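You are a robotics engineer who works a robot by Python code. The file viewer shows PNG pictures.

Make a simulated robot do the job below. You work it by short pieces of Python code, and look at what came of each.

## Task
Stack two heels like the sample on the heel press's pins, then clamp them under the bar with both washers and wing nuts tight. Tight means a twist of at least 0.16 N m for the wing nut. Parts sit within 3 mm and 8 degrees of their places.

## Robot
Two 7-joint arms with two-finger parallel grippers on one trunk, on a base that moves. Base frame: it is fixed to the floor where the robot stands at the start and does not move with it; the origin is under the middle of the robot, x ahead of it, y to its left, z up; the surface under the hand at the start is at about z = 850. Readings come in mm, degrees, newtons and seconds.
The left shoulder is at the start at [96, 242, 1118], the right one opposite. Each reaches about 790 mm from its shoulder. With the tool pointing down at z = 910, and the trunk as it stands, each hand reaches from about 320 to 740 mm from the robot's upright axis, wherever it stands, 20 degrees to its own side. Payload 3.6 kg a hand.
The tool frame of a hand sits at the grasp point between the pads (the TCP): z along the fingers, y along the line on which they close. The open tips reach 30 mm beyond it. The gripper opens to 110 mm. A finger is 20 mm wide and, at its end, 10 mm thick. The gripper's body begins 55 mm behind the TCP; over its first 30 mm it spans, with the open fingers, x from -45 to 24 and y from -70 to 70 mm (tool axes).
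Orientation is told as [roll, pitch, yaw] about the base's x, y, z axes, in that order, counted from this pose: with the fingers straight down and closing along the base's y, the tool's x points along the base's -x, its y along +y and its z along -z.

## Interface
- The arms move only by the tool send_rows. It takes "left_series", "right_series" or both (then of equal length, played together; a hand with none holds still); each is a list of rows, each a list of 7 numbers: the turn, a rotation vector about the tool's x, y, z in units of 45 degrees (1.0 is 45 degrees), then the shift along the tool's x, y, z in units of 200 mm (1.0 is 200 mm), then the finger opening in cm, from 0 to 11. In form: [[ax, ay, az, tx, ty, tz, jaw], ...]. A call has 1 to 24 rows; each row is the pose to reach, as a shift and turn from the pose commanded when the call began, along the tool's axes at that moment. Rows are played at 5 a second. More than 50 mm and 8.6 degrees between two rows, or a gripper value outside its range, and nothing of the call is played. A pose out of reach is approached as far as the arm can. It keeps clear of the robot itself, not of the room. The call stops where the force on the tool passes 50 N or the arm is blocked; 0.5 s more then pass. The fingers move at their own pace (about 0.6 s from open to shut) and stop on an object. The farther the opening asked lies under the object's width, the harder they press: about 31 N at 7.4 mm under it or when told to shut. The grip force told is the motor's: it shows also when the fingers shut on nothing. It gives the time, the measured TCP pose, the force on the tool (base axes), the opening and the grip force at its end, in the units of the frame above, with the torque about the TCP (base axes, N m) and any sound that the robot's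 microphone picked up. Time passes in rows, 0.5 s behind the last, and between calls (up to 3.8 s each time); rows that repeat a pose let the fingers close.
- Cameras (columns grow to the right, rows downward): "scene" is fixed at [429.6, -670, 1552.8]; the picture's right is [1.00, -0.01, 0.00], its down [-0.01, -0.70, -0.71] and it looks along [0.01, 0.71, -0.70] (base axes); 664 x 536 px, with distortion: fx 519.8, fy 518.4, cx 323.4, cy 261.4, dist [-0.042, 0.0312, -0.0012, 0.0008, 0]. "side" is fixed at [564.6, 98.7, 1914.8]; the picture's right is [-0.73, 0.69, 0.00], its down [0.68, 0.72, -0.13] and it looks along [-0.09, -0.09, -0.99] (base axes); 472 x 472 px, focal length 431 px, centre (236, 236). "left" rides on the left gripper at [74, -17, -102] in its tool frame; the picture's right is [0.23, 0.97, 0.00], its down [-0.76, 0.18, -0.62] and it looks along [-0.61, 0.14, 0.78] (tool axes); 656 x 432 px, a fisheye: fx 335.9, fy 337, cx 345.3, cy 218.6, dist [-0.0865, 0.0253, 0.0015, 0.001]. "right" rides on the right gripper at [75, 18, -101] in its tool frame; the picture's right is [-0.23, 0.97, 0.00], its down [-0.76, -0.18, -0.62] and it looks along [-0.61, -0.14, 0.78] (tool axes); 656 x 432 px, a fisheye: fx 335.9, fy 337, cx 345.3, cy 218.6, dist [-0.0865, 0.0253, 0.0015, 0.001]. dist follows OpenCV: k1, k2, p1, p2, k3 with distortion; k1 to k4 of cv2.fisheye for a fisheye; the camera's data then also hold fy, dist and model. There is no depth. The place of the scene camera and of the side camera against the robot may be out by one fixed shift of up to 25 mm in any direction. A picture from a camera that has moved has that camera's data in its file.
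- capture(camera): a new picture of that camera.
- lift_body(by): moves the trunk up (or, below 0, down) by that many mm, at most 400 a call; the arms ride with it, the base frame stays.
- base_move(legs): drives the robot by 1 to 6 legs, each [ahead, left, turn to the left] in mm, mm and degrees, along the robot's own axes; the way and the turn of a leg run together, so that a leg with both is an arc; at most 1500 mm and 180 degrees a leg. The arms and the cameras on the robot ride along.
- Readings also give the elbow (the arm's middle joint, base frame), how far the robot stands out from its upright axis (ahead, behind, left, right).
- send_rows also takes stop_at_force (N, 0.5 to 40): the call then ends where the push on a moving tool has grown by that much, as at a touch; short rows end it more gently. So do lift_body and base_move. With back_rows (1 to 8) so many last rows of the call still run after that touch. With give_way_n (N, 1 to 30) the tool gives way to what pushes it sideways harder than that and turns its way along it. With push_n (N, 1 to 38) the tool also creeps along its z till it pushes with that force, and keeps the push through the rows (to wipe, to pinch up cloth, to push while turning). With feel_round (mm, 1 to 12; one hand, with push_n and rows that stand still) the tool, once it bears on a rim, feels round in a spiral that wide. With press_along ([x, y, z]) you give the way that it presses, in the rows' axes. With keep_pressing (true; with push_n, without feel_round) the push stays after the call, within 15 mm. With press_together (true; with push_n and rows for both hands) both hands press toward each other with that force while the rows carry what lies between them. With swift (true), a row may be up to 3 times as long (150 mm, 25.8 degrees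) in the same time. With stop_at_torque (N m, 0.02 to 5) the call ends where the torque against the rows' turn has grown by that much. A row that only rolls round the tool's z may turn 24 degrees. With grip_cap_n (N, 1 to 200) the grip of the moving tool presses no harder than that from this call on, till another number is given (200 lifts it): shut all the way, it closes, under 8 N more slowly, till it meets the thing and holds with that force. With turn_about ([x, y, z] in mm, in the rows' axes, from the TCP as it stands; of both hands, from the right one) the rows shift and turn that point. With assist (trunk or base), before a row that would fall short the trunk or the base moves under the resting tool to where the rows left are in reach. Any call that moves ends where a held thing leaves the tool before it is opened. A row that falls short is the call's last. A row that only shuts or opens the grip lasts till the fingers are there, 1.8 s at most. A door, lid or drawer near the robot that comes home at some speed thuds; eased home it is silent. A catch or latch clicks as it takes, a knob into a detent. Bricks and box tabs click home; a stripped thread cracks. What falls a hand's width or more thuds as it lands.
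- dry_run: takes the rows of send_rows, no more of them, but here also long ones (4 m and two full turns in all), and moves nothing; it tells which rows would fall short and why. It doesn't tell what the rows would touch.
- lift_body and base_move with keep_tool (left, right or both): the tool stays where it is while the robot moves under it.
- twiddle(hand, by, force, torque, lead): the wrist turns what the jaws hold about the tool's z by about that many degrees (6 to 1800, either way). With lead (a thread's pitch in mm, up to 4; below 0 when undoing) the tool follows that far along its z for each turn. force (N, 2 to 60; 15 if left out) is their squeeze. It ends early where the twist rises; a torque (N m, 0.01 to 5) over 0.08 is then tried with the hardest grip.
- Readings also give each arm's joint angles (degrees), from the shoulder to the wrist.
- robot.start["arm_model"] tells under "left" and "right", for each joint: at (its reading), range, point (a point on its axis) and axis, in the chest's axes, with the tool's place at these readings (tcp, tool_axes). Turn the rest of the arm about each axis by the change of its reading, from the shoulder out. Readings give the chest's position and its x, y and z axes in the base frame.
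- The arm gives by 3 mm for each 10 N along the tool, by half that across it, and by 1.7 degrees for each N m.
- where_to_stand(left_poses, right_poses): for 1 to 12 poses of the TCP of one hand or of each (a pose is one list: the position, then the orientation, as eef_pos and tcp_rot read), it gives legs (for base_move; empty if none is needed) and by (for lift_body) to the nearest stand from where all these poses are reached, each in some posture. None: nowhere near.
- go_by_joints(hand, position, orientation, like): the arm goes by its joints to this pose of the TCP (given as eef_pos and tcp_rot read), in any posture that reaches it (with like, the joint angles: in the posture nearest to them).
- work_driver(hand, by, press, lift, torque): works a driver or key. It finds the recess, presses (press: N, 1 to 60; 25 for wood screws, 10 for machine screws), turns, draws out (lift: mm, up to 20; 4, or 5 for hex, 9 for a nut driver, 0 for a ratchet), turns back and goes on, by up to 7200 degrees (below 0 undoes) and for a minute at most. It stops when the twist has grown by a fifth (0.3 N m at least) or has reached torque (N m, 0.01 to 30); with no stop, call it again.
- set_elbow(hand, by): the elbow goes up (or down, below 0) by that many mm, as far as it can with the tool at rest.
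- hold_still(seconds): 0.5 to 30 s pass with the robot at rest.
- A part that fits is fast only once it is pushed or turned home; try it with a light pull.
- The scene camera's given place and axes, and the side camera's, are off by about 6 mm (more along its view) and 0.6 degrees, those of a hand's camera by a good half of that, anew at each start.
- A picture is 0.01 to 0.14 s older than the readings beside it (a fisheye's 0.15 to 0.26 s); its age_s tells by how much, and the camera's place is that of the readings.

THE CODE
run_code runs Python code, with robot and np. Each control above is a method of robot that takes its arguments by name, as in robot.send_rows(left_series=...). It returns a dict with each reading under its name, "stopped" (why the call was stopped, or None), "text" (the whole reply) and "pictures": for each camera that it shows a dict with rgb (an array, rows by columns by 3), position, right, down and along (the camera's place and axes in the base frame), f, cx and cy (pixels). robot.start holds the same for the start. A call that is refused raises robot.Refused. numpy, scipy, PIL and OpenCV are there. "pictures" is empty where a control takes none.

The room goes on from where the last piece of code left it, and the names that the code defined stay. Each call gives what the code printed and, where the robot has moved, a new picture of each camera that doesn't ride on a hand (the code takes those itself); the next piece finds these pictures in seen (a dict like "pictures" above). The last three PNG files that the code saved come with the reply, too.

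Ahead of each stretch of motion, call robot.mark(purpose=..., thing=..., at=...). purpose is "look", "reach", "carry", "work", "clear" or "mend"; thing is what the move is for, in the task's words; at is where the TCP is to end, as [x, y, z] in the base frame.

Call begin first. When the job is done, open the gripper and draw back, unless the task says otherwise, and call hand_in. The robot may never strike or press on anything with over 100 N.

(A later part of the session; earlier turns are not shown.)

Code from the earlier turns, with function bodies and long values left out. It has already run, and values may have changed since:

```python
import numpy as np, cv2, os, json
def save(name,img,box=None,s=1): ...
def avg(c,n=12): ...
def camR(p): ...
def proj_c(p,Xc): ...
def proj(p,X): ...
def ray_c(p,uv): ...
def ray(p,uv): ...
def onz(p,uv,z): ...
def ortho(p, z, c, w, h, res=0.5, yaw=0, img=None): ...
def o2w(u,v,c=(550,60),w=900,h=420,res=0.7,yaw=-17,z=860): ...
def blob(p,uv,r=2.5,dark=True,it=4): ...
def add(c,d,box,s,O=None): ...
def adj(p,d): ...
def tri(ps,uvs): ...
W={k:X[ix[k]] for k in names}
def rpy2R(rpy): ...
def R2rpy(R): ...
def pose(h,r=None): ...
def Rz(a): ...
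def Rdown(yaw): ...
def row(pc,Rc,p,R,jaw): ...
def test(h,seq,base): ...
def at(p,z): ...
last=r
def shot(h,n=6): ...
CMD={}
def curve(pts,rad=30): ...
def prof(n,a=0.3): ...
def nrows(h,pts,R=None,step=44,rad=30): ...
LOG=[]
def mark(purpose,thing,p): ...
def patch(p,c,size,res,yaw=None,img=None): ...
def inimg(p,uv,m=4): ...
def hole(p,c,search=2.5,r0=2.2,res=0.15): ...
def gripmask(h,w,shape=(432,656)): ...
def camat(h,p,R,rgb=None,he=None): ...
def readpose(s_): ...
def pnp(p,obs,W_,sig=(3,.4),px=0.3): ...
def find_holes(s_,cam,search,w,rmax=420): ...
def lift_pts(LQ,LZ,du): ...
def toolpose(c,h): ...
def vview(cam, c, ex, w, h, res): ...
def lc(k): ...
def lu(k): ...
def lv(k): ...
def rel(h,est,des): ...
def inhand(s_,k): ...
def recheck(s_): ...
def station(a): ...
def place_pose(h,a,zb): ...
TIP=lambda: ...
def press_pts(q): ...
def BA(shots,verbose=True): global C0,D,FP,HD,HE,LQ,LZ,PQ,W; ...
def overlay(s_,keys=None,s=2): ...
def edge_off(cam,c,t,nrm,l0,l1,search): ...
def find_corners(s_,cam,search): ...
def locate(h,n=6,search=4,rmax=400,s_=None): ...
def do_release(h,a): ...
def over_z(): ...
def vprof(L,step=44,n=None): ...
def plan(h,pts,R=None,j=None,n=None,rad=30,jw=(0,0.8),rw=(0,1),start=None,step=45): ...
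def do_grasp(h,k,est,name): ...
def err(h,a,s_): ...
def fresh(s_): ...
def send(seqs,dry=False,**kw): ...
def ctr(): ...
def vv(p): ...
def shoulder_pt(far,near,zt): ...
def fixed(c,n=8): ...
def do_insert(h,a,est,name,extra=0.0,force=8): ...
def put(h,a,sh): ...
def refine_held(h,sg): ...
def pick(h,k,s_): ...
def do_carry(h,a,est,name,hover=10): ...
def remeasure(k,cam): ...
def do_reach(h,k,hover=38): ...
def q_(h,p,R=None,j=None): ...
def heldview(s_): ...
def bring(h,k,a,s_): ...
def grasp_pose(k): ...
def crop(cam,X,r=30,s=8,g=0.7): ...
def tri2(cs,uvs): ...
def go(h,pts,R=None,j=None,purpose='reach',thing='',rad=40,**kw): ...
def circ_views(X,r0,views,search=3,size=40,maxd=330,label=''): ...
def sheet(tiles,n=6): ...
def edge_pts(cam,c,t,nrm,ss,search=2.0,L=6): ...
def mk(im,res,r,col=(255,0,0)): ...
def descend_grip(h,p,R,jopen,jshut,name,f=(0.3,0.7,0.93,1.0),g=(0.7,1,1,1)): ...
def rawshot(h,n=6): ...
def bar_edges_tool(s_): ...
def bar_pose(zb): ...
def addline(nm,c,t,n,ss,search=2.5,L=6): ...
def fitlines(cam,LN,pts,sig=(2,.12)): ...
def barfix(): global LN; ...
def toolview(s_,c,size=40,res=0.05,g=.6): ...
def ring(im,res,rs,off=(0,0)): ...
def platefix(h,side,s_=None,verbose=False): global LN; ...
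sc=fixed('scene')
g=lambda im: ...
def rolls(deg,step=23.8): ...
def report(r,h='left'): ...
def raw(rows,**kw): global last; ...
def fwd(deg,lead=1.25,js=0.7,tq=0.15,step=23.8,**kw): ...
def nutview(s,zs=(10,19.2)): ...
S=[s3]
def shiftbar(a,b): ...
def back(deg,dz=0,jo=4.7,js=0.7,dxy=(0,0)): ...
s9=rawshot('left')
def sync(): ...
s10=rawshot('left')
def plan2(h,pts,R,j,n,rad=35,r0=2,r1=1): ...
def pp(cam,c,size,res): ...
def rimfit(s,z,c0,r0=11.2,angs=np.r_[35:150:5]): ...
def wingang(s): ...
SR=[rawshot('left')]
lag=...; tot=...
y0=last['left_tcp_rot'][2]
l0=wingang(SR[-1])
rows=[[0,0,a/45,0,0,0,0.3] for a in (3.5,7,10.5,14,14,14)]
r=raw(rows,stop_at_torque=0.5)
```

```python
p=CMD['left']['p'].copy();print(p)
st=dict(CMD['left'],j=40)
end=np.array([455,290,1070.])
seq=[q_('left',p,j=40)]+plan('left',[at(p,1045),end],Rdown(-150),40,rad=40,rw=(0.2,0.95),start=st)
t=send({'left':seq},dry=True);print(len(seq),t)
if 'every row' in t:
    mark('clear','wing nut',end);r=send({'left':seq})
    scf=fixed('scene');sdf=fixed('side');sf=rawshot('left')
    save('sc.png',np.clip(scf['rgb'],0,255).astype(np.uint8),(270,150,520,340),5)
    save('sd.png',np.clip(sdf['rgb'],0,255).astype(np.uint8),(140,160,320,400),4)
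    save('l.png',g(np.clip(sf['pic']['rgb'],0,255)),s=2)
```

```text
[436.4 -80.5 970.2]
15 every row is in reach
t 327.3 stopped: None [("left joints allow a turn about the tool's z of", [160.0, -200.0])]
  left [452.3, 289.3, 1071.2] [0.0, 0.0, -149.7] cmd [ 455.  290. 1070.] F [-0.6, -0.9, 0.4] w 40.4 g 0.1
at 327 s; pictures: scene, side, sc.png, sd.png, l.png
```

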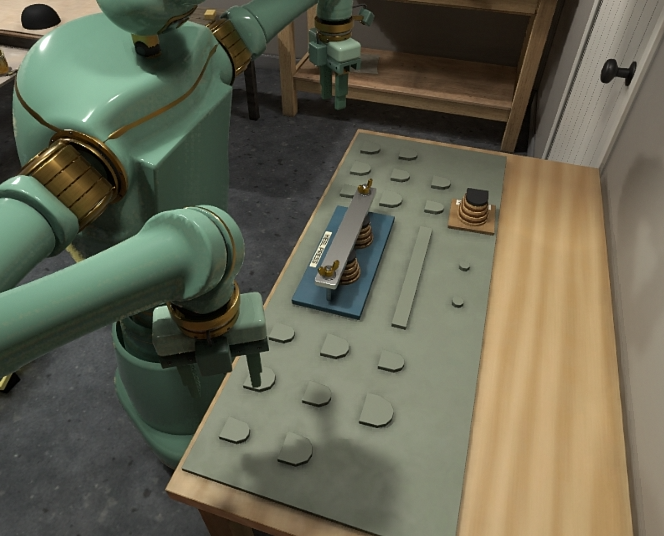

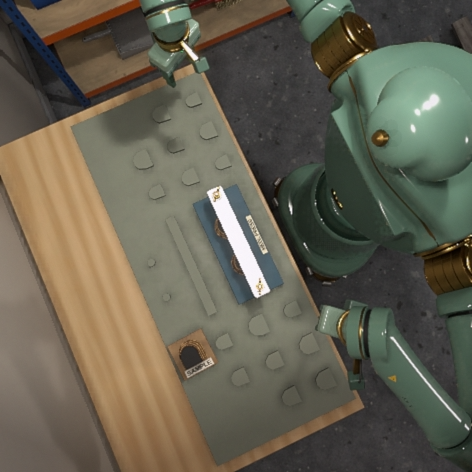

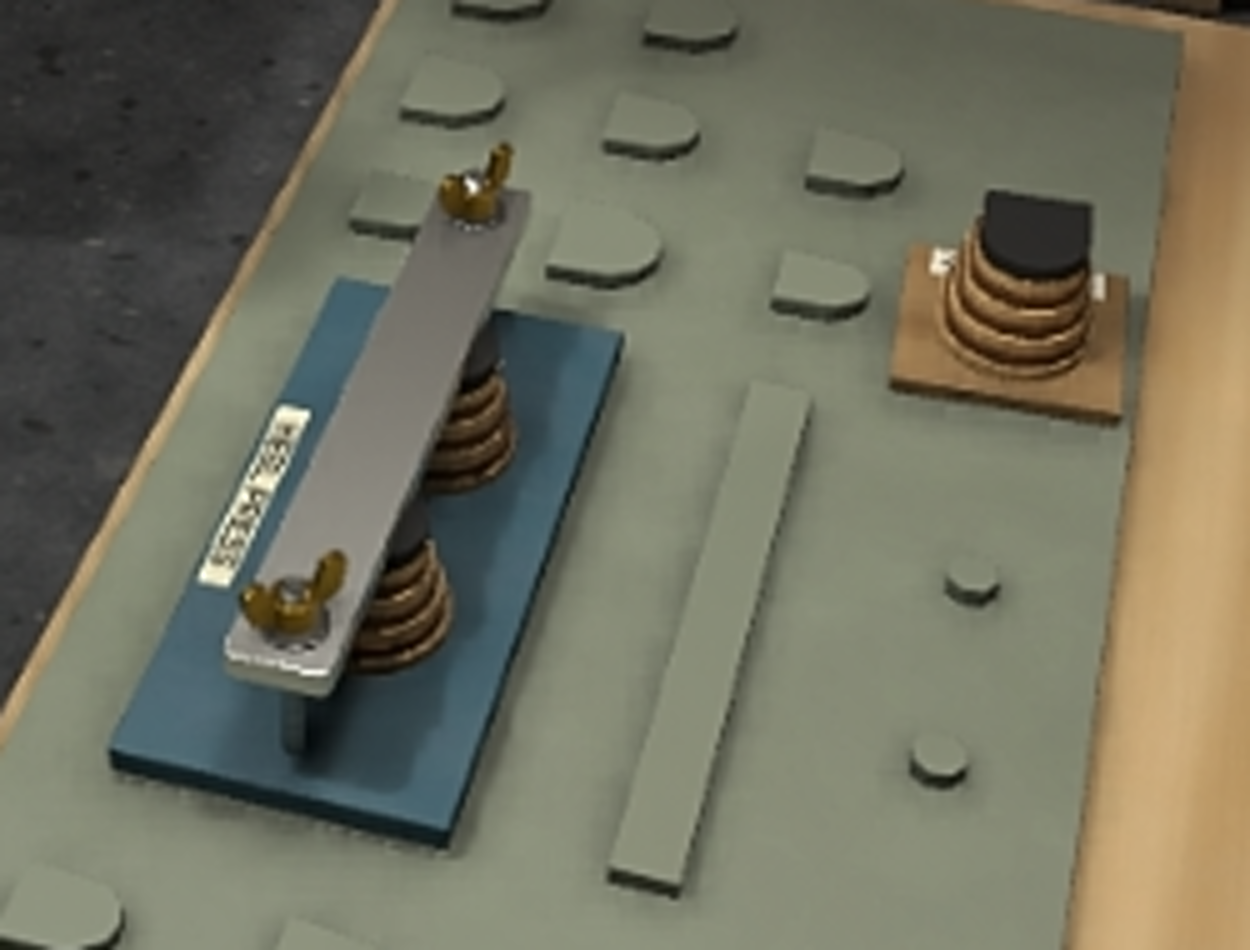

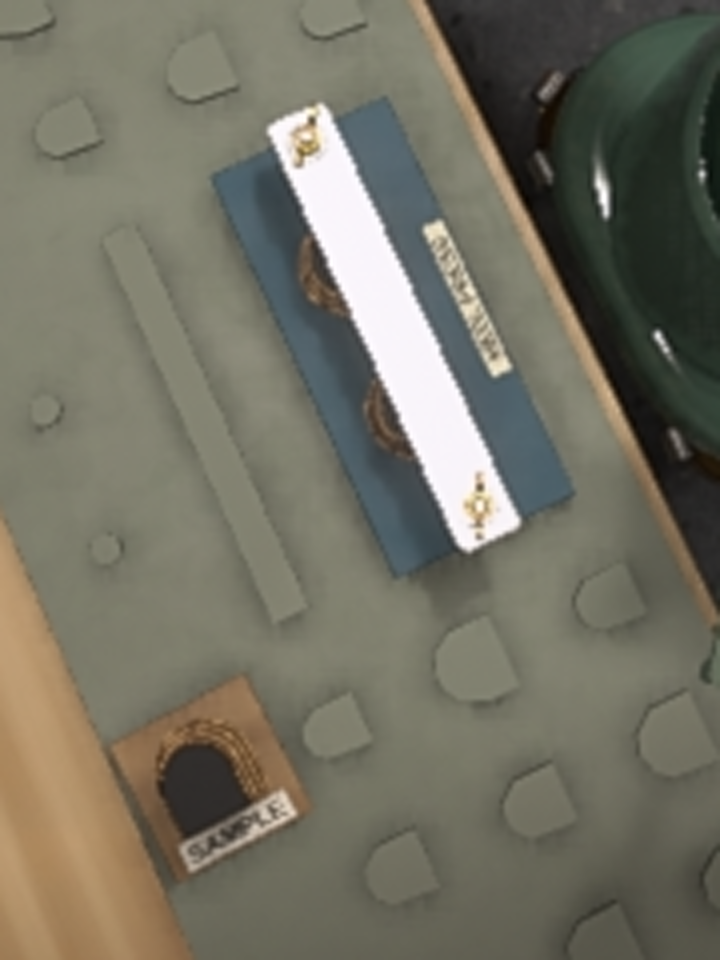

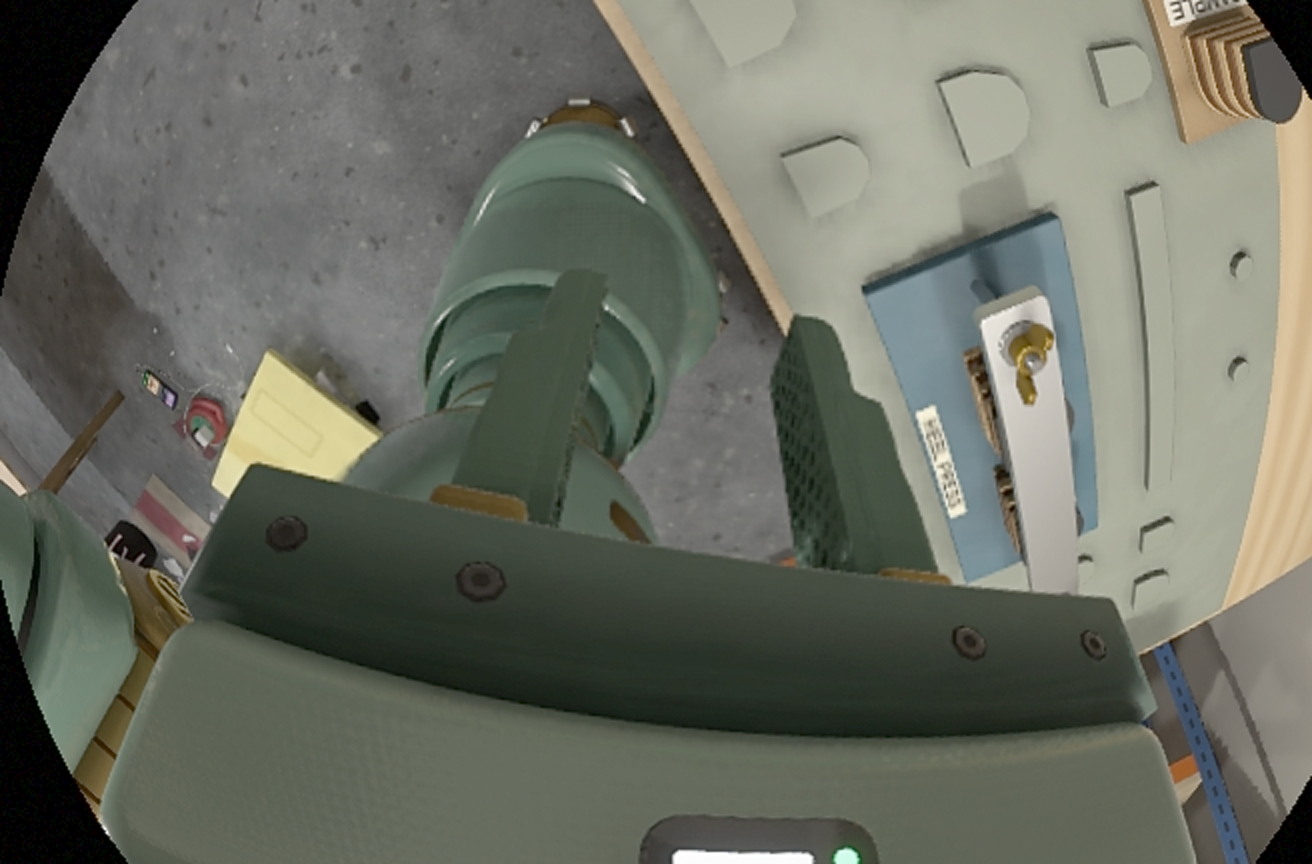

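```python
ims=[]
for cam,P,a in ((sf['cam'],W['PLt'],42.0),(sdf,W['PLt'],42.0),(sdf,W['PRt'],28.0),(scf,W['PRt'],28.0)):
    im=g(np.clip(patch(cam,at(P,954),60,0.15,yaw=a)[0],0,255)).copy();cv2.line(im,(200,0),(200,400),(255,0,0),1);ims.append(im)
save('w.png',np.hstack(ims))
a0=robot.start['pictures']['scene']['rgb']
save('cmp.png',np.hstack([a0[110:500,170:530],np.clip(scf['rgb'],0,255).astype(np.uint8)[110:500,170:530]]),s=2)
print('bar end shift px since before the nuts',shiftbar(sc,scf))
print([ (r_['time_s'],k,r_[k]) for r_,_ in LOG for k in r_ if 'sound' in k or 'heard' in k])
```

```text
bar end shift px since before the nuts [-0.046  0.172]
[]
at 327 s; pictures: w.png, cmp.png
```

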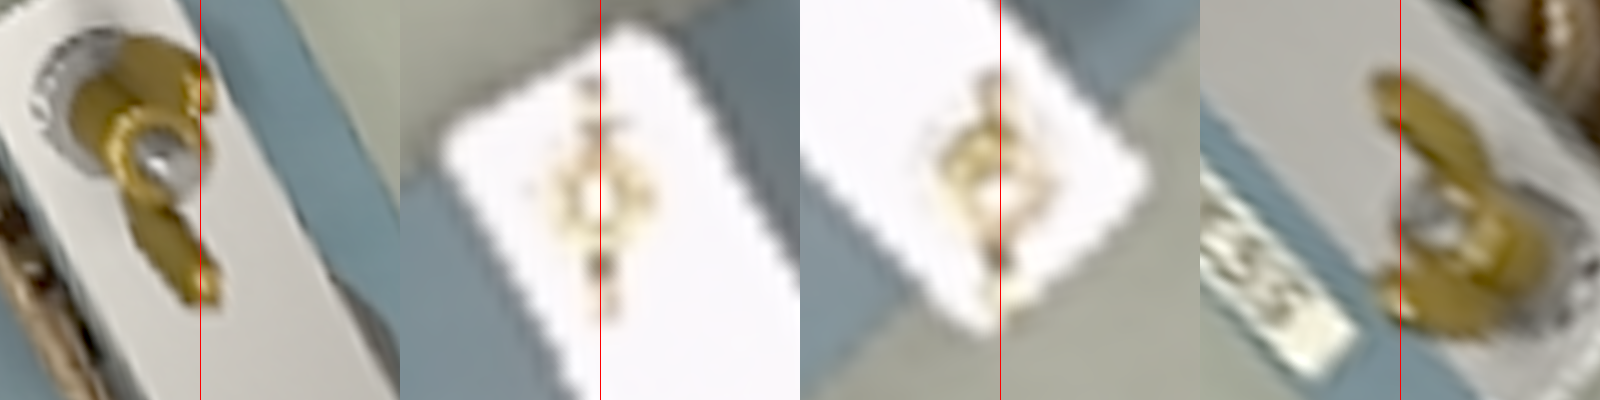

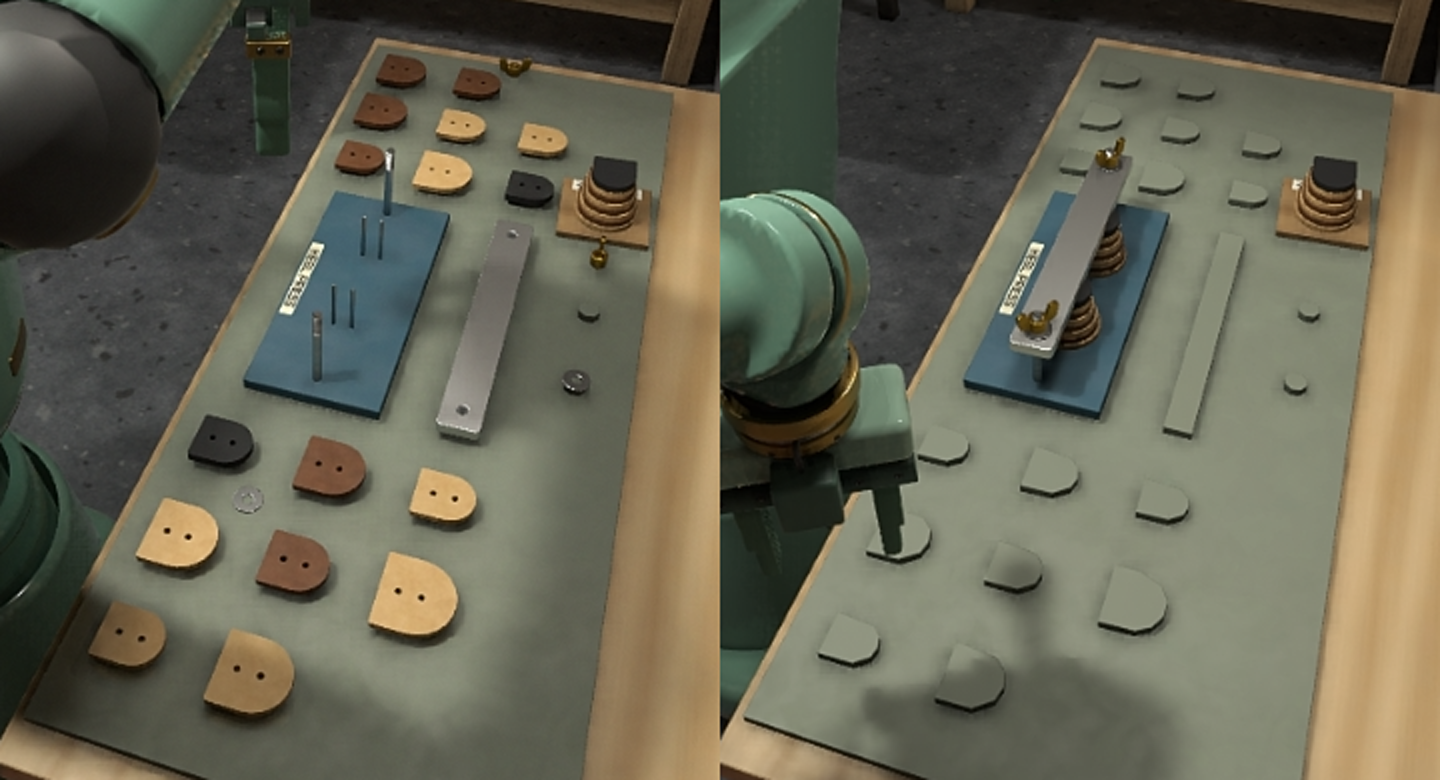

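Request:
hand_in()

```text
Handed in.
```

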